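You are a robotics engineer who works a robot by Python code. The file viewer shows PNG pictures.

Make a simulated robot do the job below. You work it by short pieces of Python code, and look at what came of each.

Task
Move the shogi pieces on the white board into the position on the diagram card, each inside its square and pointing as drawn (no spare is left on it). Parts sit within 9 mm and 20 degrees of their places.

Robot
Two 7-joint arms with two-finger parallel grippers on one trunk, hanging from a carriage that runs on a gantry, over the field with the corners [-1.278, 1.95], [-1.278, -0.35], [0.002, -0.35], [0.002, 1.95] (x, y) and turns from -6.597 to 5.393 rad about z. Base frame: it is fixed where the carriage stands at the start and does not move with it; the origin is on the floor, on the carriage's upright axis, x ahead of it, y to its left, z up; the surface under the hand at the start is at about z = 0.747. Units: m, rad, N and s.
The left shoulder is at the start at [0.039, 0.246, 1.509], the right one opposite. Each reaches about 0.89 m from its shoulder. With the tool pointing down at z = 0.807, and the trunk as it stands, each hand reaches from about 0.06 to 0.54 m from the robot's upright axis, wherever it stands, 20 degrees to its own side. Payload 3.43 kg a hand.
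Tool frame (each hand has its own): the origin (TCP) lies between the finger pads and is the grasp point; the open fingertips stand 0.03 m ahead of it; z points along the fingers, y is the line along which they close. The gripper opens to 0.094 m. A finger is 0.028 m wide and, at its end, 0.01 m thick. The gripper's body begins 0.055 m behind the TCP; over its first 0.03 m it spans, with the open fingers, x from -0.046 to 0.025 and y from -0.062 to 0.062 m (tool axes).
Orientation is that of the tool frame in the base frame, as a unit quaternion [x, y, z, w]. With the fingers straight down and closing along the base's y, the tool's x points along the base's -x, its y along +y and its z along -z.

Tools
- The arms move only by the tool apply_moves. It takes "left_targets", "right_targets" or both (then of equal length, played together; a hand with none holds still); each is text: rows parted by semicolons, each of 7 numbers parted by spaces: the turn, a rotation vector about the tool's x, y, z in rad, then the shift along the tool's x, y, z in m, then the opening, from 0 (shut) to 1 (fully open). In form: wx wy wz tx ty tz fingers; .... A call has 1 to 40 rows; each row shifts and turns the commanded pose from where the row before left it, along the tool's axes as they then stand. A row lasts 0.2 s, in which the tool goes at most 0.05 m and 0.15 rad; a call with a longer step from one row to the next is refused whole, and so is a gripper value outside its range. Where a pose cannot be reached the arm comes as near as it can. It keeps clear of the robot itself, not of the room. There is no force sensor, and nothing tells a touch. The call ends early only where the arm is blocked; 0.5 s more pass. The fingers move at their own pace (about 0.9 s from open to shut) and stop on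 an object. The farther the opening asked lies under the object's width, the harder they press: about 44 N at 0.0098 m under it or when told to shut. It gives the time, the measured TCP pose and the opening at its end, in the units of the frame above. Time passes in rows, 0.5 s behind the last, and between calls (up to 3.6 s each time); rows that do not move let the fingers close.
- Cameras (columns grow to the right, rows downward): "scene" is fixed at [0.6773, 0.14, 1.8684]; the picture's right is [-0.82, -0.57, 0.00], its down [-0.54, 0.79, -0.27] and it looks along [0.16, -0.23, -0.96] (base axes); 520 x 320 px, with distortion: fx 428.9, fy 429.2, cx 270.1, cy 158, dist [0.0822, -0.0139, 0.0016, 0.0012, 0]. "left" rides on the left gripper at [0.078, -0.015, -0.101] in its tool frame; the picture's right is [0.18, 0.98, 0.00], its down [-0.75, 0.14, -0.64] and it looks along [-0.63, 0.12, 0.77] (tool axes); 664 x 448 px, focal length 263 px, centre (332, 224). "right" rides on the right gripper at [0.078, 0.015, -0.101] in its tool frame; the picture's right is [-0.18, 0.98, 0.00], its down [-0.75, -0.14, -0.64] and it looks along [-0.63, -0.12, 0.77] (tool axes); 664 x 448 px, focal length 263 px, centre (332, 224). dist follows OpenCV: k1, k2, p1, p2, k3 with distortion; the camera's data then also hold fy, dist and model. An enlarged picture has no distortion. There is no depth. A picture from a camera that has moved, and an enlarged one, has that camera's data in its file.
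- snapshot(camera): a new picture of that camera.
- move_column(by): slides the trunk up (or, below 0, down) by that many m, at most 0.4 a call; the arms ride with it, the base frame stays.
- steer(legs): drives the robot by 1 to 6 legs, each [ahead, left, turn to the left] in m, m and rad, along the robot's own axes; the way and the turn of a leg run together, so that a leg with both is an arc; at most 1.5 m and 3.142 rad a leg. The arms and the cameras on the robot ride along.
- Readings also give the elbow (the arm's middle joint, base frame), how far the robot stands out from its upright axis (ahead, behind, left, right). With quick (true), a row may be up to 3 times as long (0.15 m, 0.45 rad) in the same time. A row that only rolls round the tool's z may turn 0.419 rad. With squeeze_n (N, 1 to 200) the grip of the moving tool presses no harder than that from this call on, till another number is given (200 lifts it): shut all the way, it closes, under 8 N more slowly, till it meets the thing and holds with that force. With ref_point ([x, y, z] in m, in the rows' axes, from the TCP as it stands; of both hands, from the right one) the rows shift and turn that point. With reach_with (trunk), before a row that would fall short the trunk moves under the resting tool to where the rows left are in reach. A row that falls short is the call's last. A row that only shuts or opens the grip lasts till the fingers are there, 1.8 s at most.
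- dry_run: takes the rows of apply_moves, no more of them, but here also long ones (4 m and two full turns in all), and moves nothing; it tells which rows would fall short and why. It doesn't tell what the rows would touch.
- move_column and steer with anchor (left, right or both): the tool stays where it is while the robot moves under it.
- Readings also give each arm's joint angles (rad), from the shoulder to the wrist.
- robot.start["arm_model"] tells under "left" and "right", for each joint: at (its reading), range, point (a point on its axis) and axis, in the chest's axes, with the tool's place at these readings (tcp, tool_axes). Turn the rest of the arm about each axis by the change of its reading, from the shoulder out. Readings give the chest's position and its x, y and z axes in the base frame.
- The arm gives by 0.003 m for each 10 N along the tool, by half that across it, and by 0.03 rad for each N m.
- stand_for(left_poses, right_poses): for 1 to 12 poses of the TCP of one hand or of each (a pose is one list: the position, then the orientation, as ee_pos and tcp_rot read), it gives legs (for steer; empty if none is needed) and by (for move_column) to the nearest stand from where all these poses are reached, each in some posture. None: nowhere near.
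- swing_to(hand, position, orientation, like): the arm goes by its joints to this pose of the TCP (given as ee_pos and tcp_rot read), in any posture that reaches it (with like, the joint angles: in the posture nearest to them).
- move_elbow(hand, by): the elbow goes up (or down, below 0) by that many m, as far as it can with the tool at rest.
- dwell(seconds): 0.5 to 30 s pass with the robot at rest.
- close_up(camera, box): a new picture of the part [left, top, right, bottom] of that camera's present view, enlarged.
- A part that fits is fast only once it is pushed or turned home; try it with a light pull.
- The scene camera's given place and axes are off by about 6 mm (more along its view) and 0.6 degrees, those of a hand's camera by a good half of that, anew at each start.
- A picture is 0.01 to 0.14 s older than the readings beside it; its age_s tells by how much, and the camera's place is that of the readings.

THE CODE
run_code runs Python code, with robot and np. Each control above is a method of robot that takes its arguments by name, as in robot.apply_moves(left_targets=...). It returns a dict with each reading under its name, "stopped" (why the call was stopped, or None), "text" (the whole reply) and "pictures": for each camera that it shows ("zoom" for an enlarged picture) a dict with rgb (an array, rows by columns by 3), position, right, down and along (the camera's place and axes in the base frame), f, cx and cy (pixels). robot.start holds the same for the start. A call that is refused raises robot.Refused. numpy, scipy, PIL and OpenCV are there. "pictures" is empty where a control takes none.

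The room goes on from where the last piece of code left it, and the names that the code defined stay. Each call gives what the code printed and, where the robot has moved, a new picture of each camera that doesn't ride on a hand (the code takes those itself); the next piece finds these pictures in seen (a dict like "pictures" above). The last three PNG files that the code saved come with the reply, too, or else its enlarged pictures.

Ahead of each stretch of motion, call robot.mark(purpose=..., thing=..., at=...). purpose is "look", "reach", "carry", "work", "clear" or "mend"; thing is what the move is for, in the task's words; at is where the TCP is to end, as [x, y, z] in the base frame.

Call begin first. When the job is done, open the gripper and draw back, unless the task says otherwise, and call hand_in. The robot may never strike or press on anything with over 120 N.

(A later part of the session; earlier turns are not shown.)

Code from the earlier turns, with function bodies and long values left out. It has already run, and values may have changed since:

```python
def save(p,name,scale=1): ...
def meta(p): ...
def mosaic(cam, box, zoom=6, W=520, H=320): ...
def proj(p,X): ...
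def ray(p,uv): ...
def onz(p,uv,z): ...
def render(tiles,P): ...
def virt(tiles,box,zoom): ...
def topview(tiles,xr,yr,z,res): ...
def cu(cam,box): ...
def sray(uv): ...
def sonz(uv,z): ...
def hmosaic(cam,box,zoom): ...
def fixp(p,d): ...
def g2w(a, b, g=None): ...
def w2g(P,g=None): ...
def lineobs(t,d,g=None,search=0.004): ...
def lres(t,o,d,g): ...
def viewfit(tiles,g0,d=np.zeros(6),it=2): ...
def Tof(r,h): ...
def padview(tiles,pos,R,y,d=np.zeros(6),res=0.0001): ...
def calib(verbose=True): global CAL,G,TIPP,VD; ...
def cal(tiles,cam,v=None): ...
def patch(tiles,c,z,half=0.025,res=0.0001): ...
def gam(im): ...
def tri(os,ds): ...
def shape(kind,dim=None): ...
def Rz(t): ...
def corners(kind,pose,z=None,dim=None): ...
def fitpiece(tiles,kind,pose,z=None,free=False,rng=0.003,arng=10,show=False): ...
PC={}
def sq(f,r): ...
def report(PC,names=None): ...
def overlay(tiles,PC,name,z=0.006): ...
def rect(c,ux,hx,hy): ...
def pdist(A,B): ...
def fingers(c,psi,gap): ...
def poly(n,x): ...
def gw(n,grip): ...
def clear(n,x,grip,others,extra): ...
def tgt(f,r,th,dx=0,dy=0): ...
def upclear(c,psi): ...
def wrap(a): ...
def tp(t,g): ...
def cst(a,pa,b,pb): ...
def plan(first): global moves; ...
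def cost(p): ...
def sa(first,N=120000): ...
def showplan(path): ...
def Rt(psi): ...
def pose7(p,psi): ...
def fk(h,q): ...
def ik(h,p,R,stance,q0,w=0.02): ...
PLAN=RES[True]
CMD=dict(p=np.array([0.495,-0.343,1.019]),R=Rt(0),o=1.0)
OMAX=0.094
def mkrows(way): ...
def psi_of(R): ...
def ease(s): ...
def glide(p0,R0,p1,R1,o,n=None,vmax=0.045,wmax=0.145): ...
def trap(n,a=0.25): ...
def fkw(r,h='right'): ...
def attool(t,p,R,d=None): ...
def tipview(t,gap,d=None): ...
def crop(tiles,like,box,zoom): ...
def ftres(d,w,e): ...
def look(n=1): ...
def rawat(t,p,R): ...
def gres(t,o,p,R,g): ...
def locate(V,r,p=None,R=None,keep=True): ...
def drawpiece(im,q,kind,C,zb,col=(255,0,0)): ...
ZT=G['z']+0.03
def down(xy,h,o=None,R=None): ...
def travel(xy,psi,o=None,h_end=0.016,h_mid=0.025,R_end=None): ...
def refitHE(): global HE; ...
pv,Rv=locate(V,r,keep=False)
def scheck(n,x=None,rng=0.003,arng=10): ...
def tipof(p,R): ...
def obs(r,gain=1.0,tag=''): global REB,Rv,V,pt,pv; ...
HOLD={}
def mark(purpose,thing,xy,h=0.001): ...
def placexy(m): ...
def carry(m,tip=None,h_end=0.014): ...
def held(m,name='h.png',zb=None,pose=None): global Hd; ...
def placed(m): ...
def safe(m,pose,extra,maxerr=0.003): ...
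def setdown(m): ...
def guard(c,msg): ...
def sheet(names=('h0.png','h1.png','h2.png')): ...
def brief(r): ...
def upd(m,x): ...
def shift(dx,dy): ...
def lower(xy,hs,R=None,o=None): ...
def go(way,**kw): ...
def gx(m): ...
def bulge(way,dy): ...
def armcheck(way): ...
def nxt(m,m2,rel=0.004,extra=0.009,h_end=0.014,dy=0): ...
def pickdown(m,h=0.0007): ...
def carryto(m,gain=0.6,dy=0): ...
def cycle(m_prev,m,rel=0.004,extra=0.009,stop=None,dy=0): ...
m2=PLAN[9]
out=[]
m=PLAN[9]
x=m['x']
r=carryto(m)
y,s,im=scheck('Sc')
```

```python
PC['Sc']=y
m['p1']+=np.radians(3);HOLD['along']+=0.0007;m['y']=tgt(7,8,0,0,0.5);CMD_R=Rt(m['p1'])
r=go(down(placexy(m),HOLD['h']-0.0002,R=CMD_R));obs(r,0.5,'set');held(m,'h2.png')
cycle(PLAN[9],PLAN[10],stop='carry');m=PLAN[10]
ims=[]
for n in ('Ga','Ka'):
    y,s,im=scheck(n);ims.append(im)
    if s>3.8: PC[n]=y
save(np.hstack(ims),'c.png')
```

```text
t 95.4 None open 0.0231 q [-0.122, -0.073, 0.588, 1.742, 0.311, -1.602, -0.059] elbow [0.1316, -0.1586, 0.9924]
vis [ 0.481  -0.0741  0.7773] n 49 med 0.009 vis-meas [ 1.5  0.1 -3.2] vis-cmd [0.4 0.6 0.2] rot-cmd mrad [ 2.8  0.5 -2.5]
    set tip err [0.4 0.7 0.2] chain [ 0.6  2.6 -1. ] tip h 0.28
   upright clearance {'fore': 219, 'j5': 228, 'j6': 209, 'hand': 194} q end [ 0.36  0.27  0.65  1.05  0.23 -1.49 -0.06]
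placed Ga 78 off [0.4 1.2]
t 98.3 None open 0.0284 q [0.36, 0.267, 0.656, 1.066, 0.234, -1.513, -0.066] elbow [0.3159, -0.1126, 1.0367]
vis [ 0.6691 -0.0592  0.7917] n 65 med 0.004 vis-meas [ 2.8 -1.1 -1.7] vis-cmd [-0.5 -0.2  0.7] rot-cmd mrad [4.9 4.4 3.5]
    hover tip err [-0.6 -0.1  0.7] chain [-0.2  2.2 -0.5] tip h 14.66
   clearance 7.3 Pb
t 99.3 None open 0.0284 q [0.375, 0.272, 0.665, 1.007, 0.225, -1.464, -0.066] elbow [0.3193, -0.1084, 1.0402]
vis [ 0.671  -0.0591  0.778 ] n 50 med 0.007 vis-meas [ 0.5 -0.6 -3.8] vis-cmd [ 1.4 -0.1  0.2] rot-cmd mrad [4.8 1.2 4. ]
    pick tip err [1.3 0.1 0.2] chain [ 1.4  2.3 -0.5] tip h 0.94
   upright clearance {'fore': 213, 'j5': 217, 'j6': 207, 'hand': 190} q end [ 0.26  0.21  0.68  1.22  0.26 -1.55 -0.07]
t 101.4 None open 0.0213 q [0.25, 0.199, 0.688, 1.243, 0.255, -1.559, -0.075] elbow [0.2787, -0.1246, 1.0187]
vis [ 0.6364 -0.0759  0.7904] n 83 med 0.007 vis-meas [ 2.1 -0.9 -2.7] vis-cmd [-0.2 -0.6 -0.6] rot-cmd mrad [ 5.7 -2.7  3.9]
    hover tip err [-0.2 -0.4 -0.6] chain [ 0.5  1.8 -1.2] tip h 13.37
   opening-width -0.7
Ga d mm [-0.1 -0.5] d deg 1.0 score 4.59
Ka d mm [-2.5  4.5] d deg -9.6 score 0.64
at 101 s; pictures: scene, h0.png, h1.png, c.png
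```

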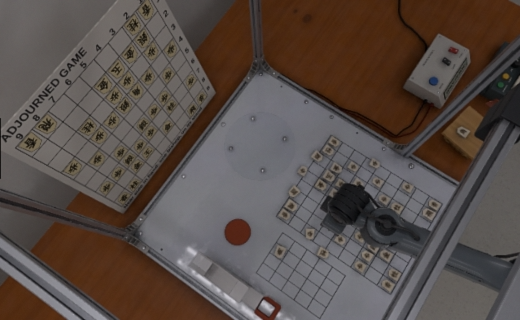

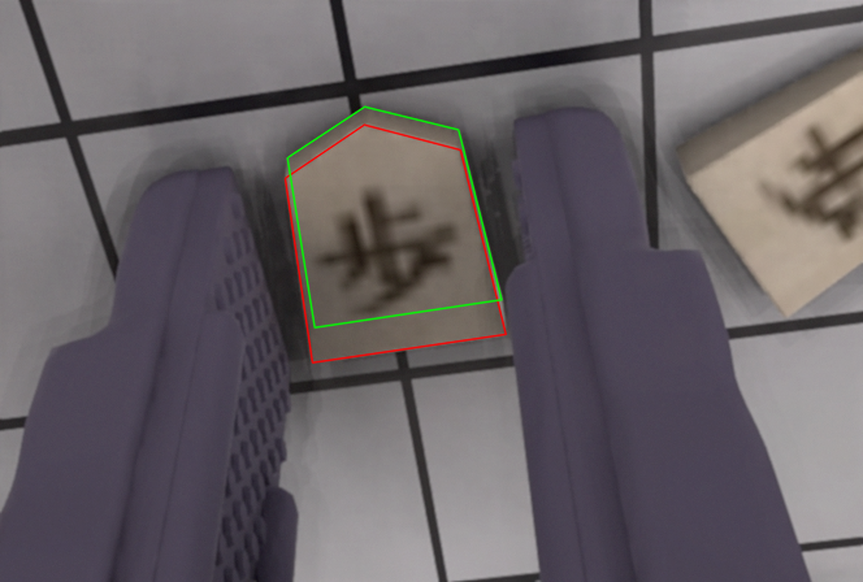

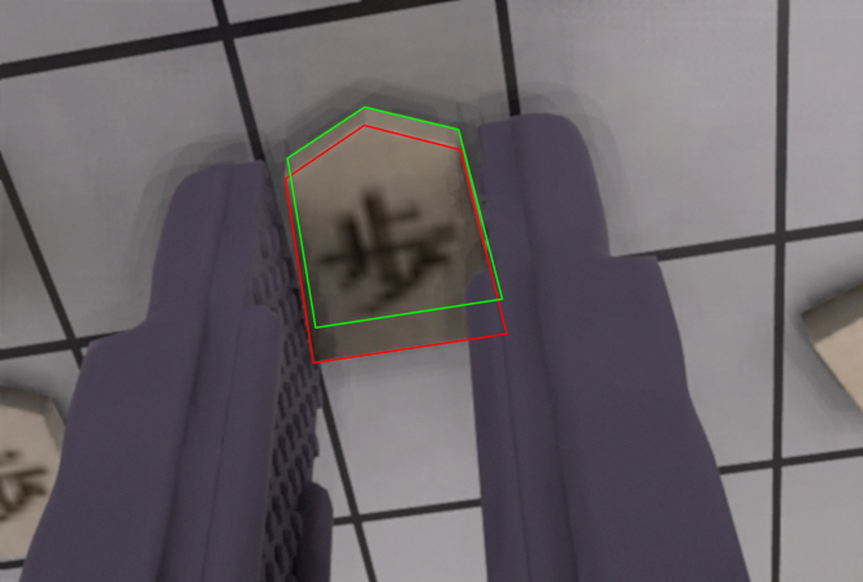

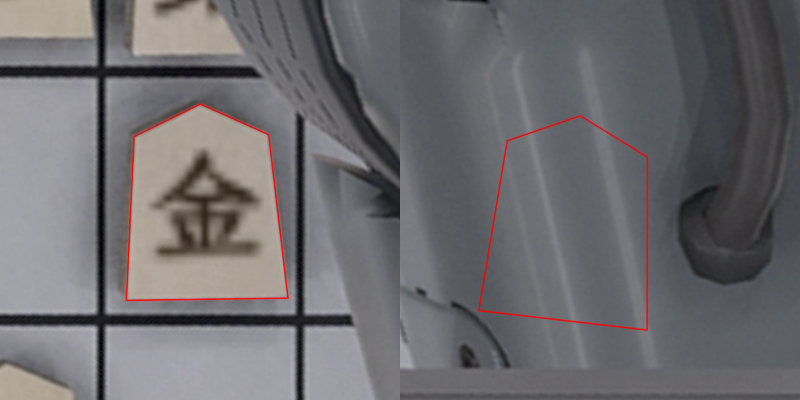

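```python
setdown(m)
cycle(PLAN[10],PLAN[11],stop='carry');m=PLAN[11]
```

```text
clearance 10.5 Ps
t 102.4 None open 0.0213 q [0.258, 0.199, 0.695, 1.199, 0.25, -1.522, -0.077] elbow [0.2799, -0.1201, 1.0202]
vis [ 0.6364 -0.0759  0.7777] n 65 med 0.007 vis-meas [ 1.1 -0.1 -3. ] vis-cmd [-0.3 -0.6  0.1] rot-cmd mrad [ 5.2 -0.8  4.3]
    set tip err [-0.3 -0.4  0.1] chain [ 0.4  1.6 -0.9] tip h 0.71
   upright clearance {'fore': 212, 'j5': 217, 'j6': 207, 'hand': 189} q end [ 0.29  0.16  0.51  1.22  0.26 -1.55 -0.03]
placed Pc 74 off [-0.3 -0.4]
t 104.3 None open 0.0322 q [0.278, 0.154, 0.499, 1.244, 0.26, -1.559, -0.026] elbow [0.2692, -0.1009, 1.0164]
vis [0.614  0.0118 0.7902] n 51 med 0.008 vis-meas [ 0.7 -0.  -3.3] vis-cmd [-1.3  1.6 -0.8] rot-cmd mrad [ 0.  -3.8 -0.4]
    hover tip err [-1.2  1.6 -0.8] chain [-0.7  3.4 -1.8] tip h 13.16
   clearance 14.4 Ps
t 105.2 None open 0.0322 q [0.283, 0.15, 0.515, 1.208, 0.251, -1.522, -0.031] elbow [0.2731, -0.0989, 1.0214]
vis [0.6142 0.0094 0.7779] n 38 med 0.004 vis-meas [ 2.1 -0.5 -3. ] vis-cmd [-1.1 -0.8  0.2] rot-cmd mrad [ 1.9 -2.5  0. ]
    pick tip err [-1.1 -0.8  0.2] chain [-1.3  2.  -1.2] tip h 0.91
   upright clearance {'fore': 207, 'j5': 217, 'j6': 217, 'hand': 190} q end [ 0.35  0.28  0.68  1.05  0.23 -1.5  -0.06]
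t 107.5 None open 0.0222 q [0.353, 0.281, 0.691, 1.068, 0.227, -1.515, -0.07] elbow [0.3183, -0.1164, 1.036]
vis [ 0.674  -0.0766  0.7944] n 65 med 0.007 vis-meas [ 1.6  0.  -3.1] vis-cmd [ 2.3 -1.2  3.4] rot-cmd mrad [ 6.8  0.9 -0. ]
    hover tip err [ 2.3 -1.   3.4] chain [1.5 1.3 2. ] tip h 17.37
   opening-width -1.0
at 108 s; pictures: scene, h2.png, h0.png, h1.png
```

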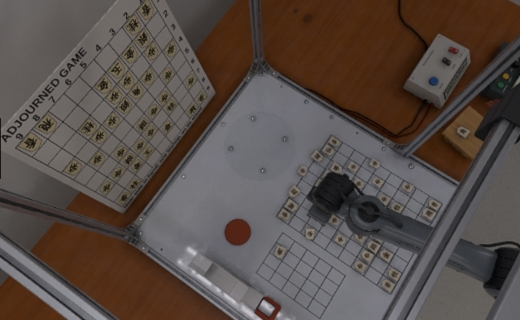

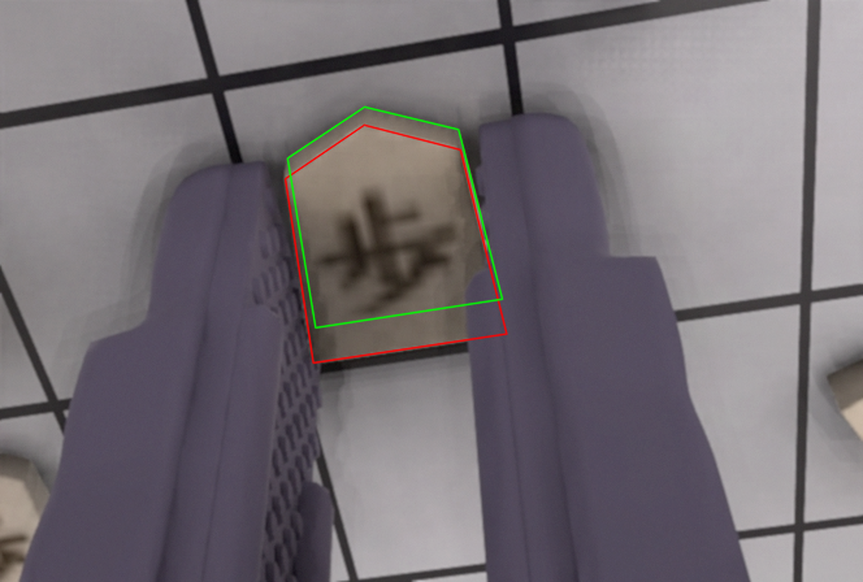

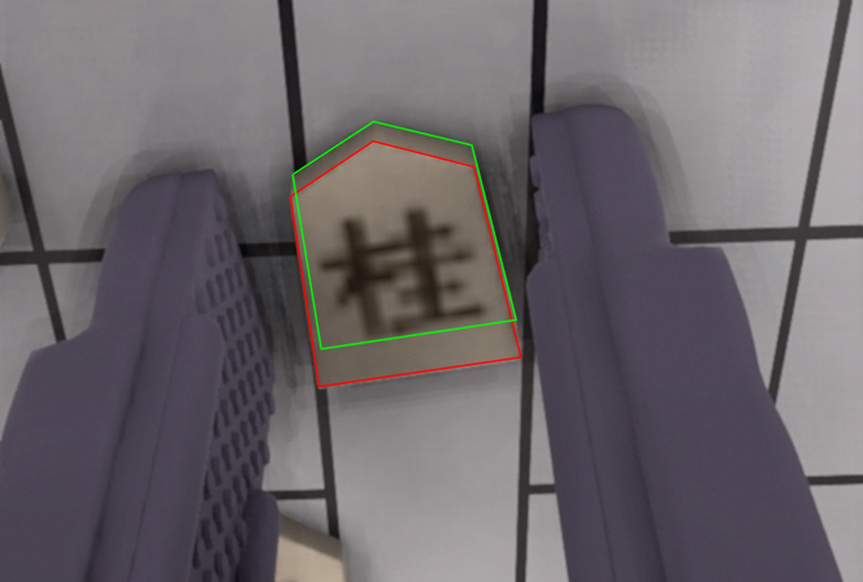

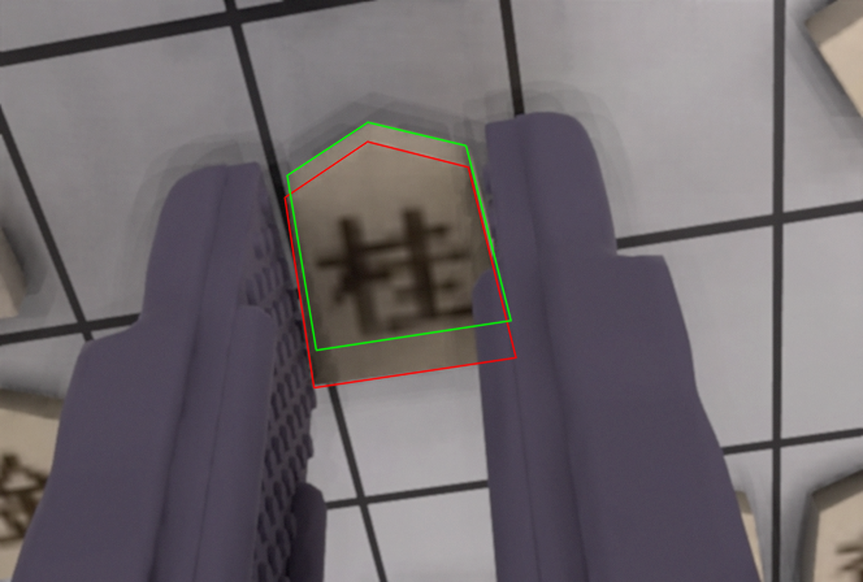

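```python
setdown(m)
PLAN[12]['y']=tgt(4,6,0,0,-0.7)
cycle(PLAN[11],PLAN[12]);m=PLAN[12]
ims=[]
for n in ('Pc','Na'):
    y,s,im=scheck(n);ims.append(im)
    if s>3.8: PC[n]=y
save(np.hstack(ims),'c.png')
```

```text
clearance 10.4 Pc
t 108.6 None open 0.0221 q [0.358, 0.276, 0.695, 1.023, 0.222, -1.466, -0.066] elbow [0.3189, -0.1165, 1.0387]
vis [ 0.6716 -0.0753  0.778 ] n 67 med 0.011 vis-meas [ 1.9 -1.5 -2.7] vis-cmd [-0.1  0.   0.3] rot-cmd mrad [ 5.  -1.7 -0.2]
    set tip err [-0.   0.2  0.3] chain [0.6 1.9 1. ] tip h 0.96
   upright clearance {'fore': 207, 'j5': 217, 'j6': 217, 'hand': 190} q end [ 0.39  0.27  0.58  1.02  0.03 -1.49 -0.27]
placed Na 73 off [-0.   0.2]
t 111.0 None open 0.0354 q [0.387, 0.265, 0.574, 1.028, 0.033, -1.494, -0.267] elbow [0.3197, -0.1016, 1.04]
vis [ 0.6662 -0.0101  0.7894] n 59 med 0.005 vis-meas [ 2.5 -0.5 -3.2] vis-cmd [ 0.   0.8 -1.7] rot-cmd mrad [-1.3 -0.7 -2.8]
    hover tip err [ 0.   0.8 -1.7] chain [ 0.6  2.6 -0.8] tip h 12.33
   clearance 22.9 Na
t 112.1 None open 0.0354 q [0.389, 0.267, 0.578, 0.99, 0.031, -1.457, -0.267] elbow [0.3199, -0.1016, 1.0431]
vis [ 0.6652 -0.0116  0.7773] n 48 med 0.005 vis-meas [ 1.1 -0.8 -2.2] vis-cmd [-1.  -0.8 -0.5] rot-cmd mrad [ 0.5 -0.5 -5.6]
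    pick tip err [-1.  -0.7 -0.5] chain [-0.4  1.5 -0.6] tip h 0.25
   upright clearance {'fore': 187, 'j5': 187, 'j6': 112, 'hand': 116} q end [ 0.07  0.12  0.72  1.47  0.99 -1.63  0.75]
t 117.5 None open 0.0258 q [0.059, 0.127, 0.716, 1.48, 0.977, -1.642, 0.768] elbow [0.2256, -0.1584, 0.9986]
vis [ 0.5573 -0.166   0.7905] n 79 med 0.009 vis-meas [ 1.1 -0.9 -3.1] vis-cmd [-0.  -1.3 -0.5] rot-cmd mrad [ 0.6  3.6 -1. ]
    hover tip err [-0.1 -1.3 -0.5] chain [-0.   0.7 -0.9] tip h 13.51
   opening-width -0.7
   clearance 4.2 Pd
t 118.4 None open 0.0258 q [0.094, 0.101, 0.759, 1.438, 0.955, -1.585, 0.747] elbow [0.225, -0.1442, 0.9971]
vis [ 0.5583 -0.1643  0.7773] n 67 med 0.008 vis-meas [ 1.4 -0.4 -2.3] vis-cmd [0.9 0.4 0.3] rot-cmd mrad [ 1.1  2.8 -1. ]
    set tip err [0.9 0.4 0.3] chain [ 0.9  1.6 -0.3] tip h 0.29
Pc d mm [-0.1 -0.1] d deg -0.3 score 4.41
Na d mm [0.2 0.3] d deg -0.7 score 4.53
at 118 s; pictures: scene, h1.png, h2.png, c.png
```

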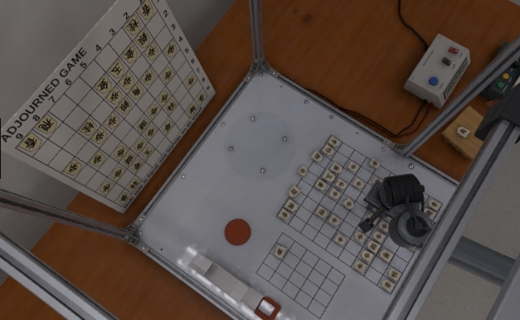

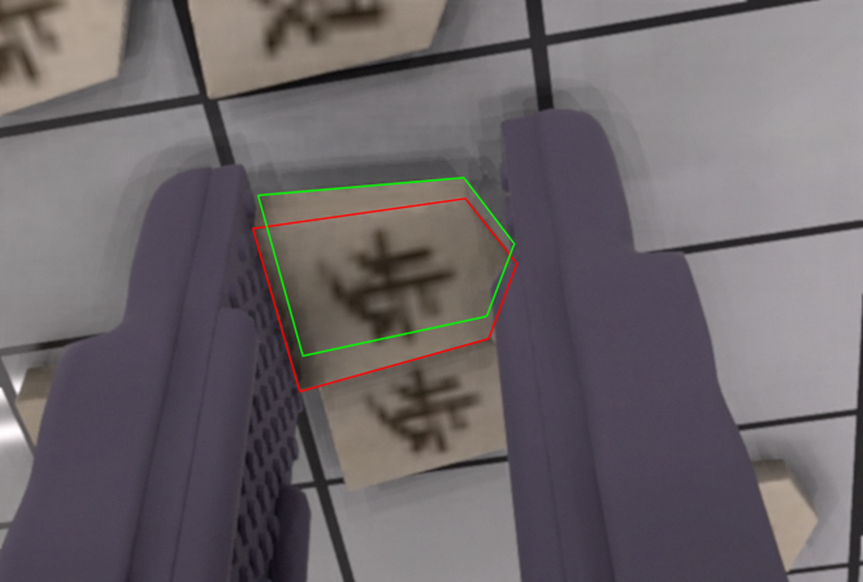

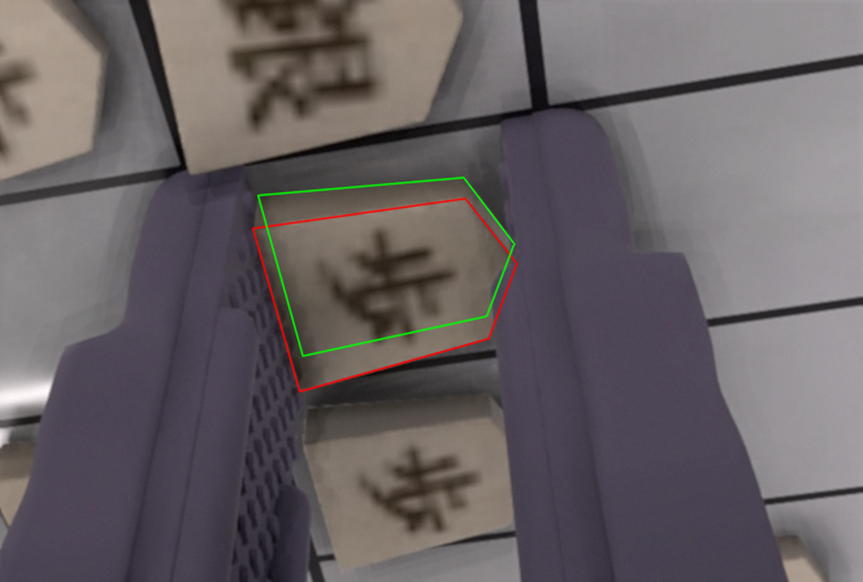

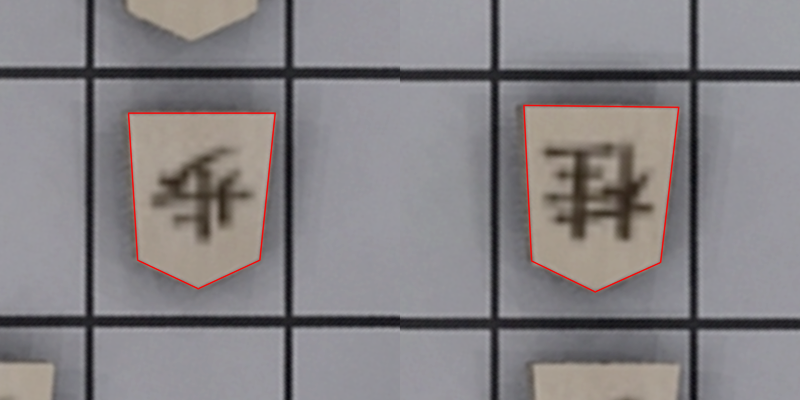

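```python
y,s,im=scheck('Ka')
if s>4: upd(PLAN[13],y)
PLAN[13]['y']=tgt(6,8,0,-2.8,-0.4)
cycle(PLAN[12],PLAN[13],rel=0.003,extra=0.008,stop='carry');m=PLAN[13]
e=np.linalg.norm(pt[:2]-placexy(m));print('hover err',(pt[:2]-placexy(m))*1000)
```

```text
Ka d mm [-1.4 -0.4] d deg -8.5 score 0.75
   upright clearance {'fore': 186, 'j5': 186, 'j6': 113, 'hand': 117} q end [-0.22 -0.04  0.52  1.82  1.07 -1.66  0.83]
placed Pb 46 off [ 0.9 -0.3]
t 120.3 None open 0.0376 q [-0.22, -0.017, 0.492, 1.82, 1.15, -1.67, 0.784] elbow [0.122, -0.1941, 0.9922]
vis [ 0.4435 -0.1328  0.79  ] n 57 med 0.007 vis-meas [ 0.6 -0.2 -2.8] vis-cmd [-0.2  3.2 -1. ] rot-cmd mrad [ 3.7 -3.4 -1.6]
    hover tip err [-0.1  3.3 -1. ] chain [ 0.3  4.6 -1.5] tip h 12.98
   clearance 4.5 Gb
t 121.5 None open 0.0376 q [-0.18, -0.07, 0.559, 1.784, 1.131, -1.614, 0.721] elbow [0.1186, -0.1733, 0.9911]
vis [ 0.443  -0.137   0.7774] n 35 med 0.008 vis-meas [ 0.8 -1.  -2.7] vis-cmd [-0.7 -1.  -0.4] rot-cmd mrad [ 3.5 -1.9 -1.2]
    pick tip err [-0.7 -0.9 -0.4] chain [-0.3  2.4 -1.5] tip h 0.34
   upright clearance {'fore': 259, 'j5': 259, 'j6': 174, 'hand': 150} q end [-0.11  0.05  0.45  1.69  1.15 -1.67  0.87]
t 123.5 None open 0.0293 q [-0.127, 0.063, 0.44, 1.712, 1.15, -1.696, 0.888] elbow [0.1639, -0.1818, 0.9942]
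vis [ 0.4797 -0.1066  0.7925] n 73 med 0.009 vis-meas [ 0.6 -0.8 -2.1] vis-cmd [ 0.  -0.2  1.5] rot-cmd mrad [ 4.1  2.  -2.4]
    hover tip err [-0.  -0.1  1.5] chain [0.  2.8 0.2] tip h 15.48
   opening-width -0.8
hover err [-0.01395017 -0.125377  ]
at 123 s; pictures: scene, h0.png, h1.png
```

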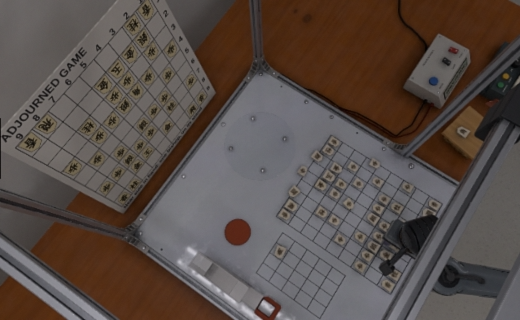

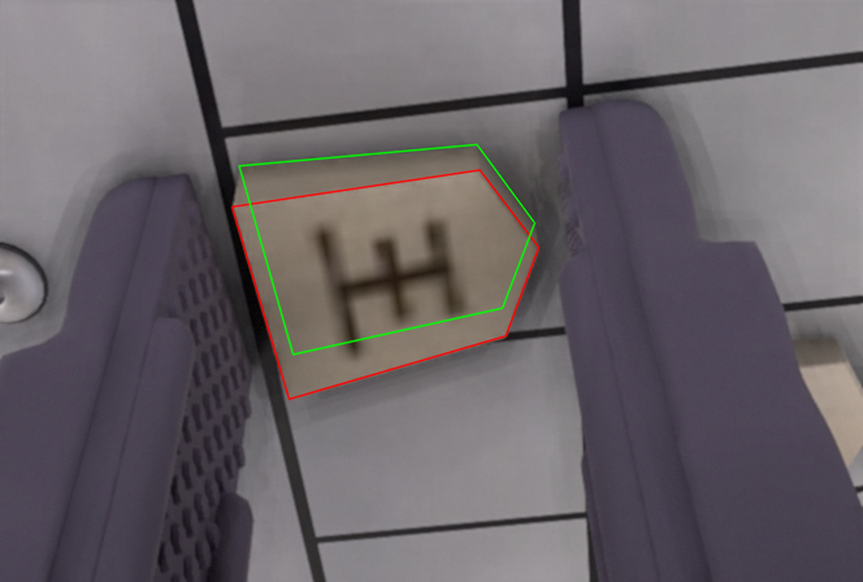

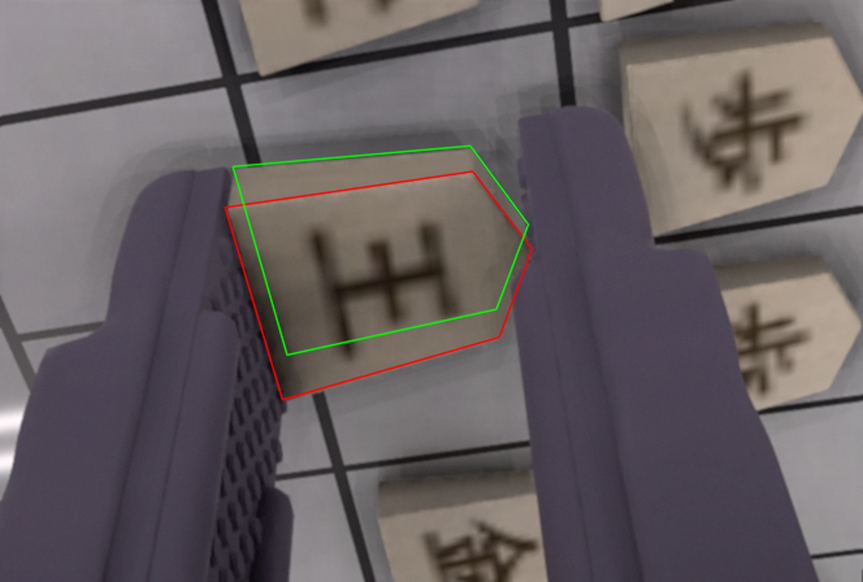

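```python
setdown(m)
print('finger room with +2.5 mm',clear('Ka',np.r_[pt[:2],0],'l',PC,0.0025))
```

```text
clearance 2.6 P67
t 124.5 None open 0.0293 q [-0.086, 0.007, 0.503, 1.667, 1.131, -1.628, 0.836] elbow [0.1586, -0.1619, 0.9892]
vis [ 0.4798 -0.1067  0.7778] n 59 med 0.007 vis-meas [ 1.7 -0.7 -3.7] vis-cmd [ 0.2 -0.3  0.7] rot-cmd mrad [ 3.9  1.4 -1.4]
    set tip err [ 0.1 -0.2  0.8] chain [0.1 2.6 0.4] tip h 0.79
finger room with +2.5 mm (np.float64(0.0012524139413399027), 'P67')
at 124 s; pictures: scene, h2.png
```

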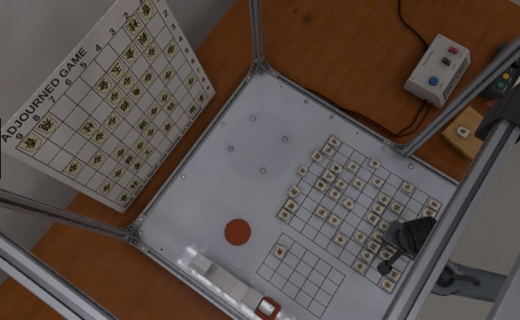

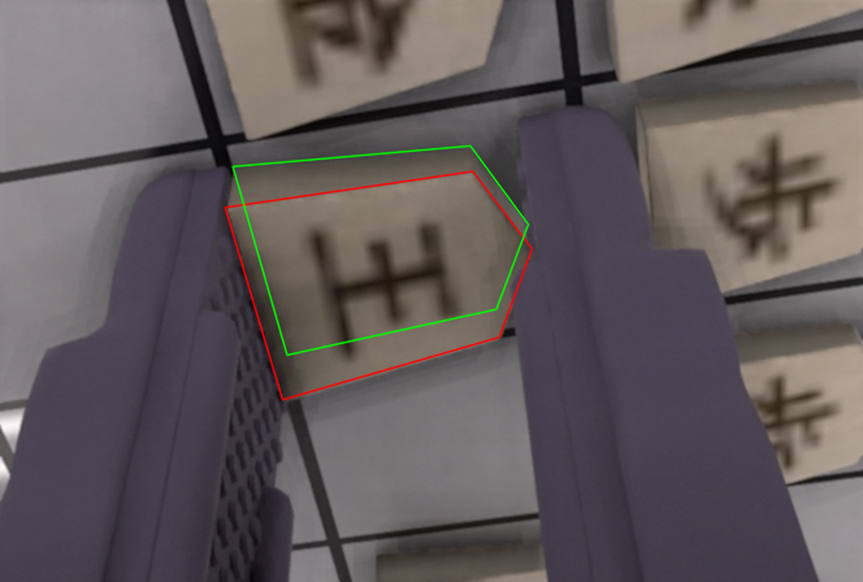

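```python
m=PLAN[14];x=m['x'];m['gx']=x[:2]+0.0006*np.array([np.cos(x[2]),np.sin(x[2])]);m['y']=tgt(9,4,180,0.5,0.8)
cycle(PLAN[13],m,rel=0.0025,extra=0.008)
ims=[]
for n in ('Ka','P67','Pb','Pd'):
    y,s,im=scheck(n);ims.append(im)
    if s>3.8: PC[n]=y
save(np.hstack(ims),'c.png')
```

```text
upright clearance {'fore': 208, 'j5': 213, 'j6': 148, 'hand': 151} q end [ 0.3   0.21  0.73  1.17  1.   -1.51  0.99]
placed Ka 68 off [-2.7 -0.6]
t 126.6 None open 0.0323 q [0.305, 0.216, 0.735, 1.173, 1.028, -1.515, 0.958] elbow [0.2944, -0.1156, 1.0266]
vis [ 0.6227 -0.1357  0.7887] n 79 med 0.006 vis-meas [ 1.2 -0.5 -3.8] vis-cmd [ 0.1 -2.6 -2.3] rot-cmd mrad [ 2.1  2.  -2.1]
    hover tip err [-0.  -2.5 -2.3] chain [ 0.1  0.2 -2.3] tip h 11.72
   clearance 4.4 P53
t 127.6 None open 0.0323 q [0.328, 0.194, 0.773, 1.143, 0.997, -1.459, 0.962] elbow [0.2929, -0.1047, 1.0243]
vis [ 0.6221 -0.1322  0.7774] n 62 med 0.006 vis-meas [ 1.6 -0.6 -3.1] vis-cmd [-0.6  0.9 -0.4] rot-cmd mrad [-0.8 -1.  -3. ]
    pick tip err [-0.6  0.9 -0.4] chain [-0.5  2.1 -1.7] tip h 0.34
   upright clearance {'fore': 210, 'j5': 214, 'j6': 148, 'hand': 152} q end [ 0.44  0.16  0.55  1.04  0.93 -1.45  0.97]
t 130.1 None open 0.0258 q [0.435, 0.161, 0.545, 1.059, 0.96, -1.459, 0.953] elbow [0.3004, -0.0661, 1.0411]
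vis [ 0.6324 -0.0143  0.7916] n 71 med 0.005 vis-meas [ 2.2 -1.6 -2.6] vis-cmd [-0.6 -0.5  0.6] rot-cmd mrad [ 3.1 -4.5 -3.2]
    hover tip err [-0.4 -0.4  0.6] chain [-0.7  1.3 -1. ] tip h 14.57
   opening-width -0.7
   clearance 3.4 Ps
t 131.0 None open 0.0258 q [0.456, 0.145, 0.597, 1.012, 0.913, -1.398, 0.965] elbow [0.3033, -0.0602, 1.0421]
vis [ 0.6325 -0.0135  0.7774] n 50 med 0.004 vis-meas [ 0.9 -1.  -2.2] vis-cmd [-0.4  0.2  0.4] rot-cmd mrad [ 4.1 -3.6 -3. ]
    set tip err [-0.3  0.4  0.4] chain [-0.8  1.8 -0.8] tip h 0.42
Ka d mm [-0.1 -0.2] d deg 0.1 score 4.95
P67 d mm [-0.1  0.1] d deg 0.1 score 4.77
Pb d mm [-0.8  0.5] d deg 0.1 score 4.90
Pd d mm [0.3 0. ] d deg 0.1 score 4.45
at 131 s; pictures: scene, h1.png, h2.png, c.png
```

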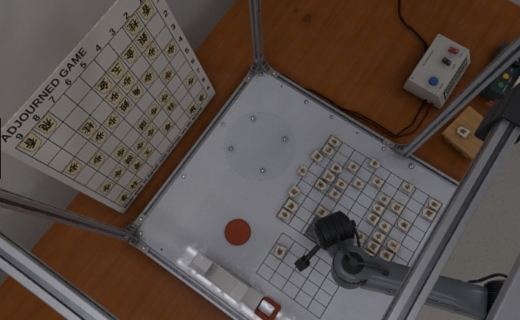

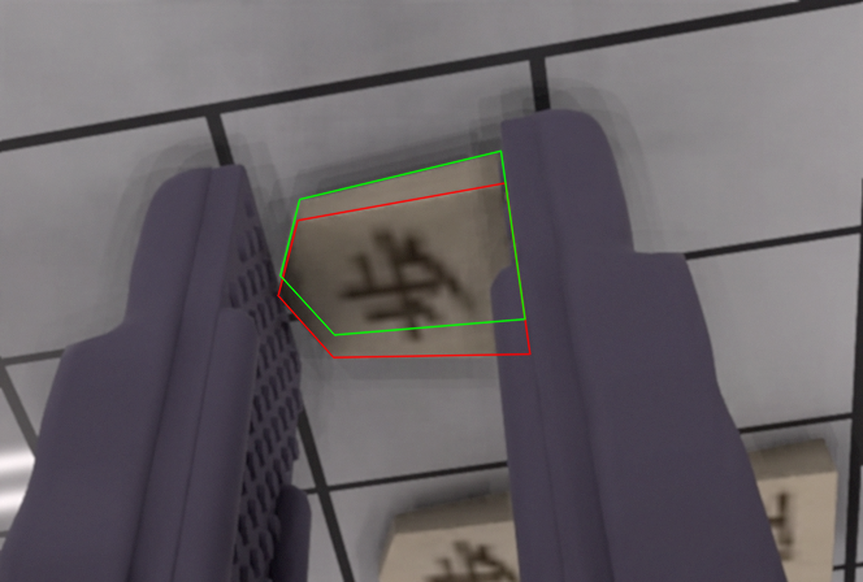

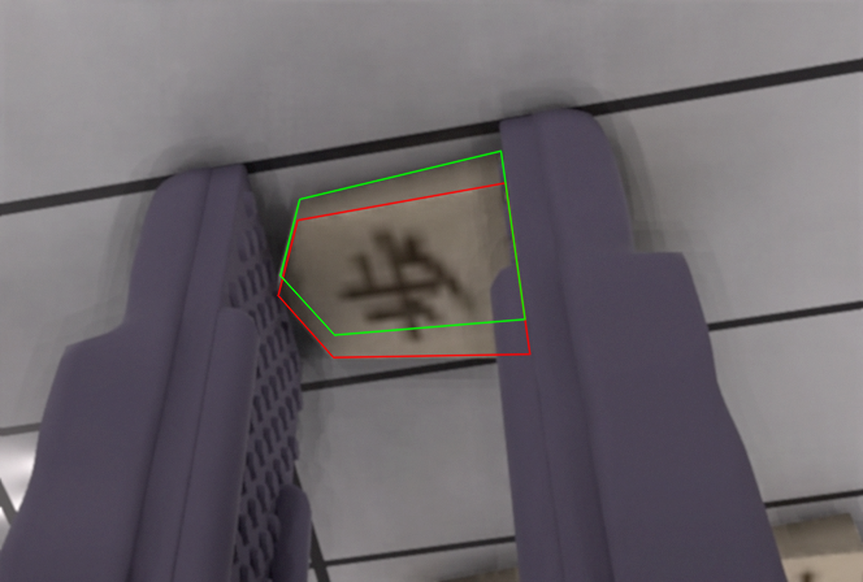

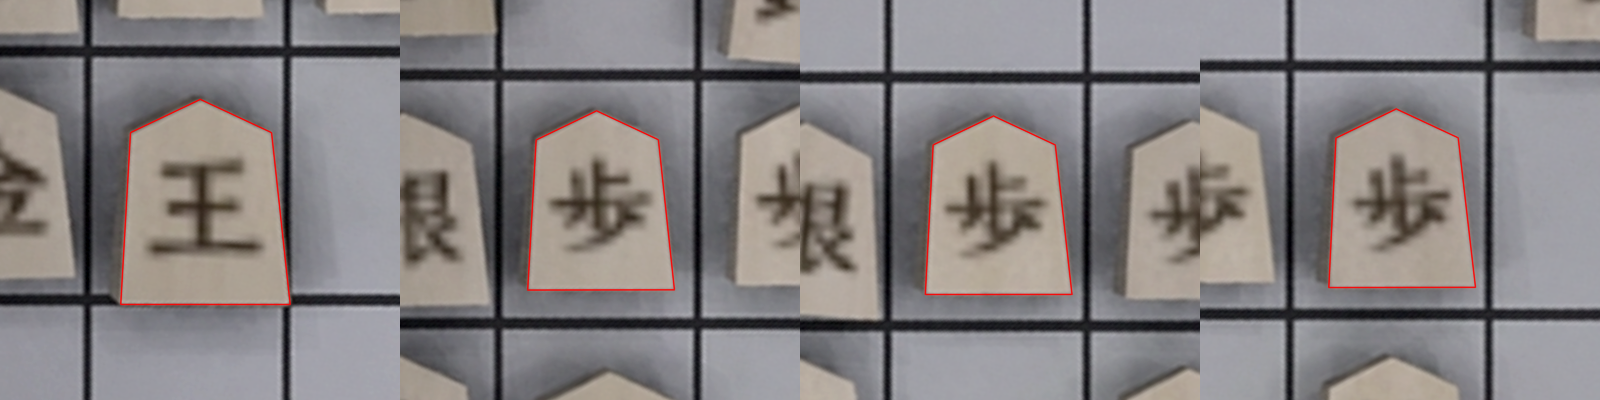

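```python
m=PLAN[14];m2=PLAN[15];placed(m)
mark('clear','pawn on square 94',m['y'],0.024)
oo=(gw(m['n'],m['g'])+0.004)/OMAX;p0=CMD['p'].copy()
r=go([(p0,CMD['R'],oo),(np.r_[p0[:2],ZT+0.006],CMD['R'],oo),(np.r_[p0[:2],ZT+0.016],CMD['R'],oo),(np.r_[p0[:2],ZT+0.023],CMD['R'],oo)])
mark('reach','silver for square 54',gx(m2))
r=shift(0.065,0.0);obs(r,1.0,'hover')
ps=CMD['psi']+wrap(psi_of(Rv)-CMD['psi']);print('yaw err',ps-CMD['psi']);CMD['psi']=ps;CMD['R']=Rt(ps)
way=[]
for k in range(15,21):
    mm=PLAN[k];way+=[(np.r_[mm['x'][:2],ZT+0.02],Rt(mm['p0']),0.4),(np.r_[mm['x'][:2],ZT+0.0006],Rt(mm['p0']),0.4),(np.r_[mm['y'][:2],ZT+0.02],Rt(mm['p1']),0.4),(np.r_[mm['y'][:2],ZT+0.0006],Rt(mm['p1']),0.4)]
print(robot.dry_run(right_targets=mkrows(way))['text'])
m=m2
way=travel(gx(m),m['p0'],(gw(m['n'],m['g'])+0.010)/OMAX,h_end=0.014)
guard('every row' in robot.dry_run(right_targets=mkrows(way))['text'],'reach')
r=go(way);obs(r,0.6,'hover');guard(np.linalg.norm(pt[:2]-gx(m))<0.004,'hover off')
r=pickdown(m);guard(pt[2]-ZT<0.0018 and np.linalg.norm(pt[:2]-gx(m))<0.0025,'pick off')
r=carryto(m)
```

```text
placed Pe 94 off [0.2 1.2]
t 132.6 None open 0.0306 q [0.431, 0.173, 0.513, 1.075, 0.988, -1.492, 0.946] elbow [0.3074, -0.0674, 1.0429]
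t 133.9 None open 0.0306 q [0.433, 0.173, 0.513, 1.075, 0.988, -1.492, 0.946] elbow [0.3722, -0.069, 1.0412]
[-0.0114, -0.0301, 0.895] chest axes: [[0.6253, 0.7804, 0.0004], [-0.7804, 0.6253, -0.0005], [-0.0007, 0.0, 1.0]]
vis [ 0.6998 -0.0133  0.8009] n 56 med 0.007 vis-meas [ 1.1 -0.3 -2.6] vis-cmd [2.  0.3 0.8] rot-cmd mrad [ 4.4 -4.8 -4. ]
    hover tip err [2.1 0.4 0.8] chain [ 1.5  2.  -0.2] tip h 23.83
yaw err -0.0039715001647024906
every row is in reach
t 135.2 None open 0.0336 q [0.588, 0.314, 0.745, 0.766, 0.84, -1.318, 1.077] elbow [0.4311, -0.0785, 1.0835]
vis [ 0.7598 -0.0818  0.7909] n 55 med 0.006 vis-meas [ 1.6 -1.  -3.4] vis-cmd [-0.4 -0.  -0.1] rot-cmd mrad [ 1.4  0.2 -0.4]
    hover tip err [-0.4  0.  -0.1] chain [ 1.1  2.  -0.3] tip h 13.90
   clearance 6.6 Rb
t 136.2 None open 0.0336 q [0.6, 0.318, 0.778, 0.719, 0.796, -1.269, 1.101] elbow [0.4356, -0.0767, 1.085]
vis [ 0.7603 -0.0819  0.779 ] n 49 med 0.006 vis-meas [ 2.6 -0.8 -2.4] vis-cmd [ 0.1 -0.1  1.2] rot-cmd mrad [-0.3 -2.6 -0.7]
    pick tip err [ 0.2 -0.1  1.2] chain [1.5 1.9 1. ] tip h 1.95
Traceback (most recent call last):
  File "code59", line 16, in <module>
    r=pickdown(m);guard(pt[2]-ZT<0.0018 and np.linalg.norm(pt[:2]-gx(m))<0.0025,'pick off')
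                  ~~~~~^^^^^^^^^^^^^^^^^^^^^^^^^^^^^^^^^^^^^^^^^^^^^^^^^^^^^^^^^^^^^^^^^^^^
  File "code40", line 2, in guard
    if not c: raise RuntimeError(msg)
              ^^^^^^^^^^^^^^^^^^^^^^^
RuntimeError: pick off
at 136 s; pictures: scene, h0.png
```

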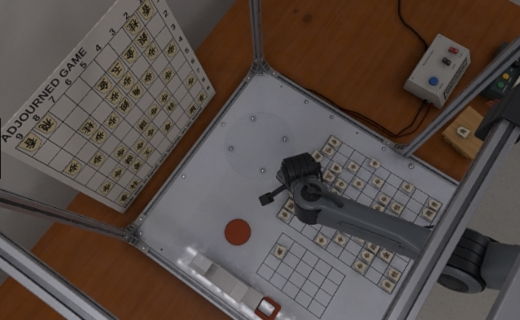

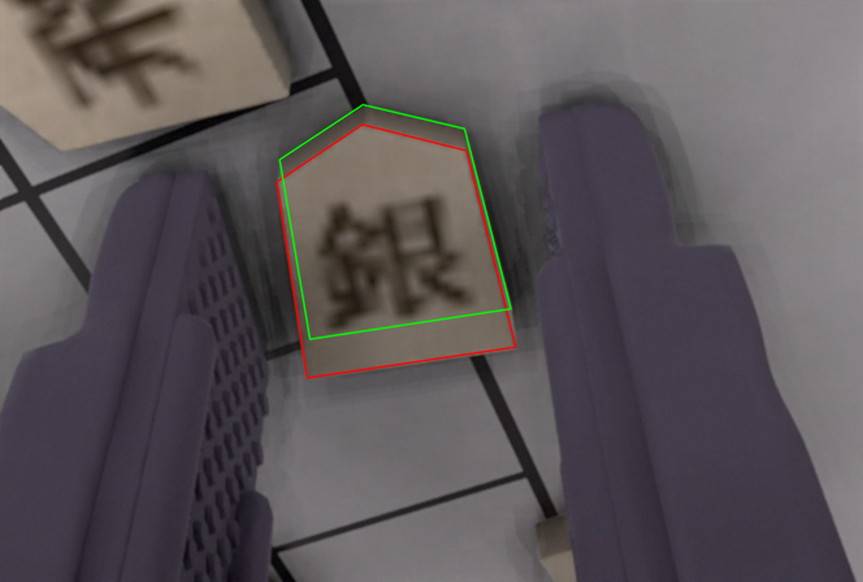

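```python
r=carryto(m)
y,s,im=scheck('Pe');save(im,'c.png')
if s>3.8: PC['Pe']=y
```

```text
upright clearance {'fore': 160, 'j5': 160, 'j6': 149, 'hand': 130} q end [ 0.06  0.07  0.82  1.52  0.18 -1.62 -0.1 ]
t 141.1 None open 0.0231 q [0.051, 0.065, 0.808, 1.539, 0.213, -1.616, -0.129] elbow [0.2737, -0.1484, 0.9971]
vis [ 0.6334 -0.1348  0.7892] n 87 med 0.006 vis-meas [ 0.9 -0.5 -2.9] vis-cmd [-2.   0.6 -1.8] rot-cmd mrad [ 1.6 -6.9 -0.7]
    hover tip err [-1.8  0.6 -1.8] chain [-0.5  2.6 -1.5] tip h 12.19
   opening-width -0.9
Pe d mm [ 0. -0.] d deg 0.3 score 4.85
at 141 s; pictures: scene, h1.png, c.png
```

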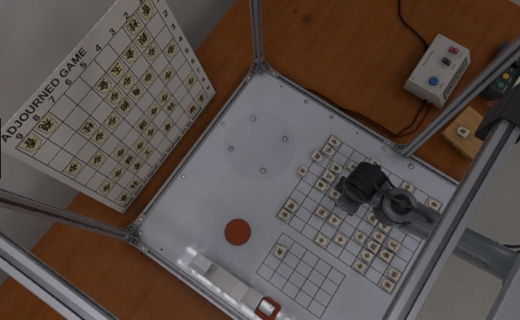

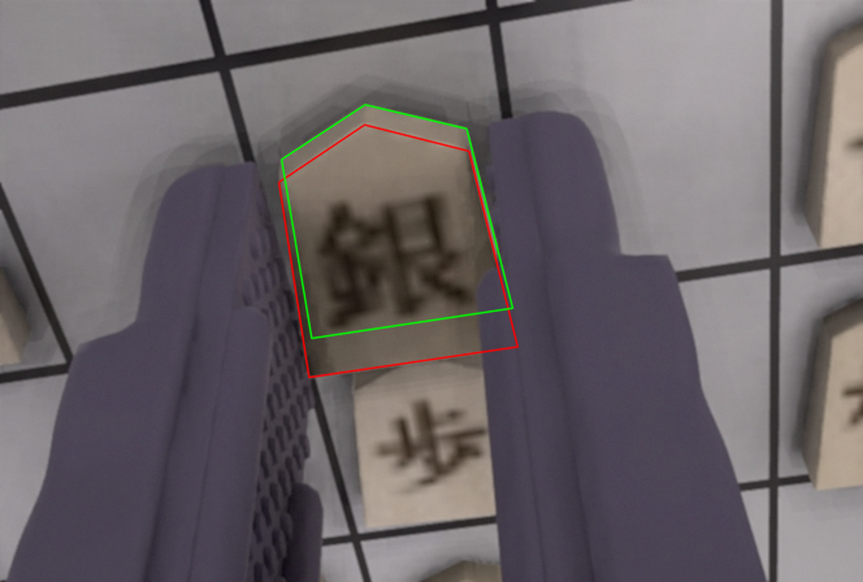

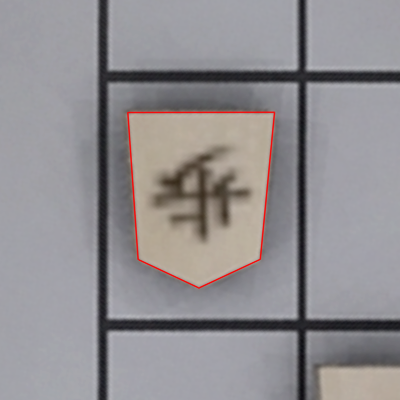

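```python
setdown(m)
PLAN[16]['y']=tgt(4,4,180,-5.0,0.3)
cycle(PLAN[15],PLAN[16],extra=0.010,stop='carry');m=PLAN[16]
print('hover err',(pt[:2]-placexy(m))*1000)
```

```text
clearance 11.3 P43
t 142.3 None open 0.0231 q [0.061, 0.066, 0.815, 1.499, 0.209, -1.583, -0.133] elbow [0.2753, -0.1443, 0.997]
vis [ 0.6365 -0.1346  0.7787] n 71 med 0.006 vis-meas [ 2.7  0.2 -3. ] vis-cmd [1.1 0.8 0.1] rot-cmd mrad [ 2.4 -7.9 -2. ]
    set tip err [1.4 0.8 0.1] chain [ 1.7  3.1 -0.7] tip h 1.72
   upright clearance {'fore': 162, 'j5': 162, 'j6': 149, 'hand': 130} q end [ 0.45  0.19  0.42  1.    0.21 -1.48  0.04]
placed Sa 54 off [1.4 0.8]
t 145.4 None open 0.0394 q [0.436, 0.187, 0.417, 1.03, 0.208, -1.492, 0.038] elbow [0.3756, -0.0689, 1.0441]
vis [0.7061 0.0693 0.7939] n 38 med 0.006 vis-meas [ 2.  -0.2 -2.3] vis-cmd [ 0.9 -0.5  2.8] rot-cmd mrad [ 4.1 -8.   2.2]
    hover tip err [ 1.1 -0.4  2.8] chain [2.1 2.3 2.1] tip h 16.84
   clearance 30.0 
t 147.0 None open 0.0394 q [0.447, 0.185, 0.426, 0.972, 0.201, -1.44, 0.038] elbow [0.3758, -0.0674, 1.0453]
vis [0.7054 0.07   0.7774] n 31 med 0.007 vis-meas [ 2.4 -0.2 -3.4] vis-cmd [ 0.1  0.2 -0.4] rot-cmd mrad [ 4.5 -9.2  2.7]
    pick tip err [ 0.4  0.4 -0.4] chain [2.1 2.9 0.6] tip h 0.33
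   upright clearance {'fore': 89, 'j5': 89, 'j6': 118, 'hand': 42} q end [ 0.07  0.07  1.06  1.52 -0.61 -1.62 -1.13]
t 151.8 None open 0.0287 q [0.072, 0.063, 1.066, 1.525, -0.614, -1.616, -1.127] elbow [0.2748, -0.149, 0.9971]
vis [ 0.6266 -0.1648  0.788 ] n 76 med 0.011 vis-meas [ 2.  0. -3.] vis-cmd [-0.6 -0.2 -3. ] rot-cmd mrad [ 6.1 -6.6 -3.7]
    hover tip err [-0.4 -0.  -3. ] chain [ 1.5  2.7 -2.2] tip h 11.00
   opening-width -0.8
hover err [-0.39110468 -0.02877624]
at 152 s; pictures: scene, h2.png, h0.png, h1.png
```

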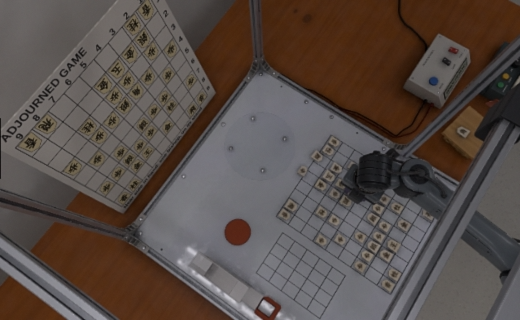

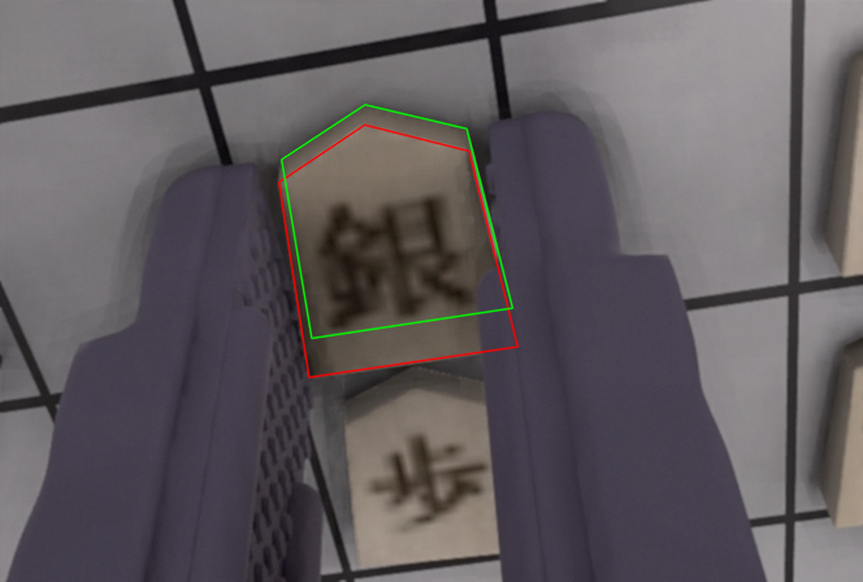

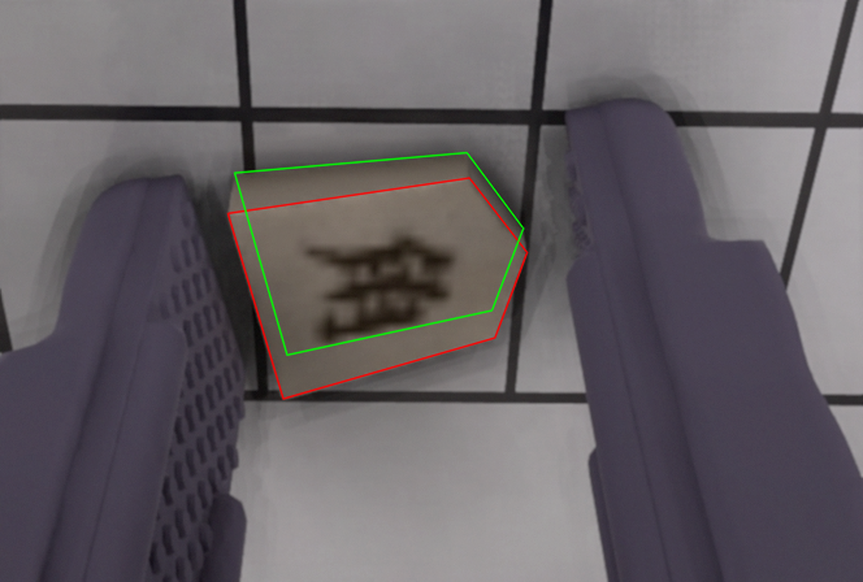

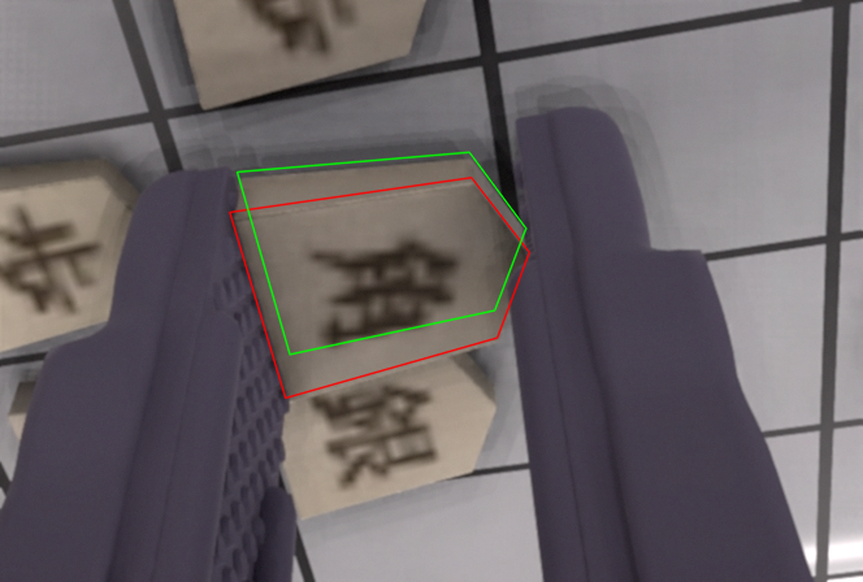

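```python
a=placexy(m);m['y']=tgt(4,4,180,-3.5,0.3);b=placexy(m)
r=go(lower(a,(0.008,0.0045,0.0025))+lower((a+b)/2,(0.0012,))+lower(b,(HOLD['h']-0.0002,)));obs(r,0.5,'set');held(m,'h2.png')
print('offset',(pt[:2]+HOLD['along']*np.array([0,1])-sq(4,4))*1000,clear('Ba',np.r_[pt[:2],np.pi],'l',PC,0.0025))
```

```text
t 153.2 None open 0.029 q [0.059, 0.079, 1.044, 1.485, -0.604, -1.581, -1.117] elbow [0.2741, -0.1601, 0.998]
vis [ 0.6284 -0.1644  0.7774] n 54 med 0.009 vis-meas [ 1.2 -1.  -3. ] vis-cmd [-0.3  0.2  0.2] rot-cmd mrad [ 6.1 -5.4 -3.1]
    set tip err [-0.1  0.3  0.2] chain [ 1.5  3.  -0.7] tip h 0.37
offset [-3.63890101  0.6344679 ] (np.float64(-0.00048297919196504946), 'P43')
at 153 s; pictures: scene, h2.png
```

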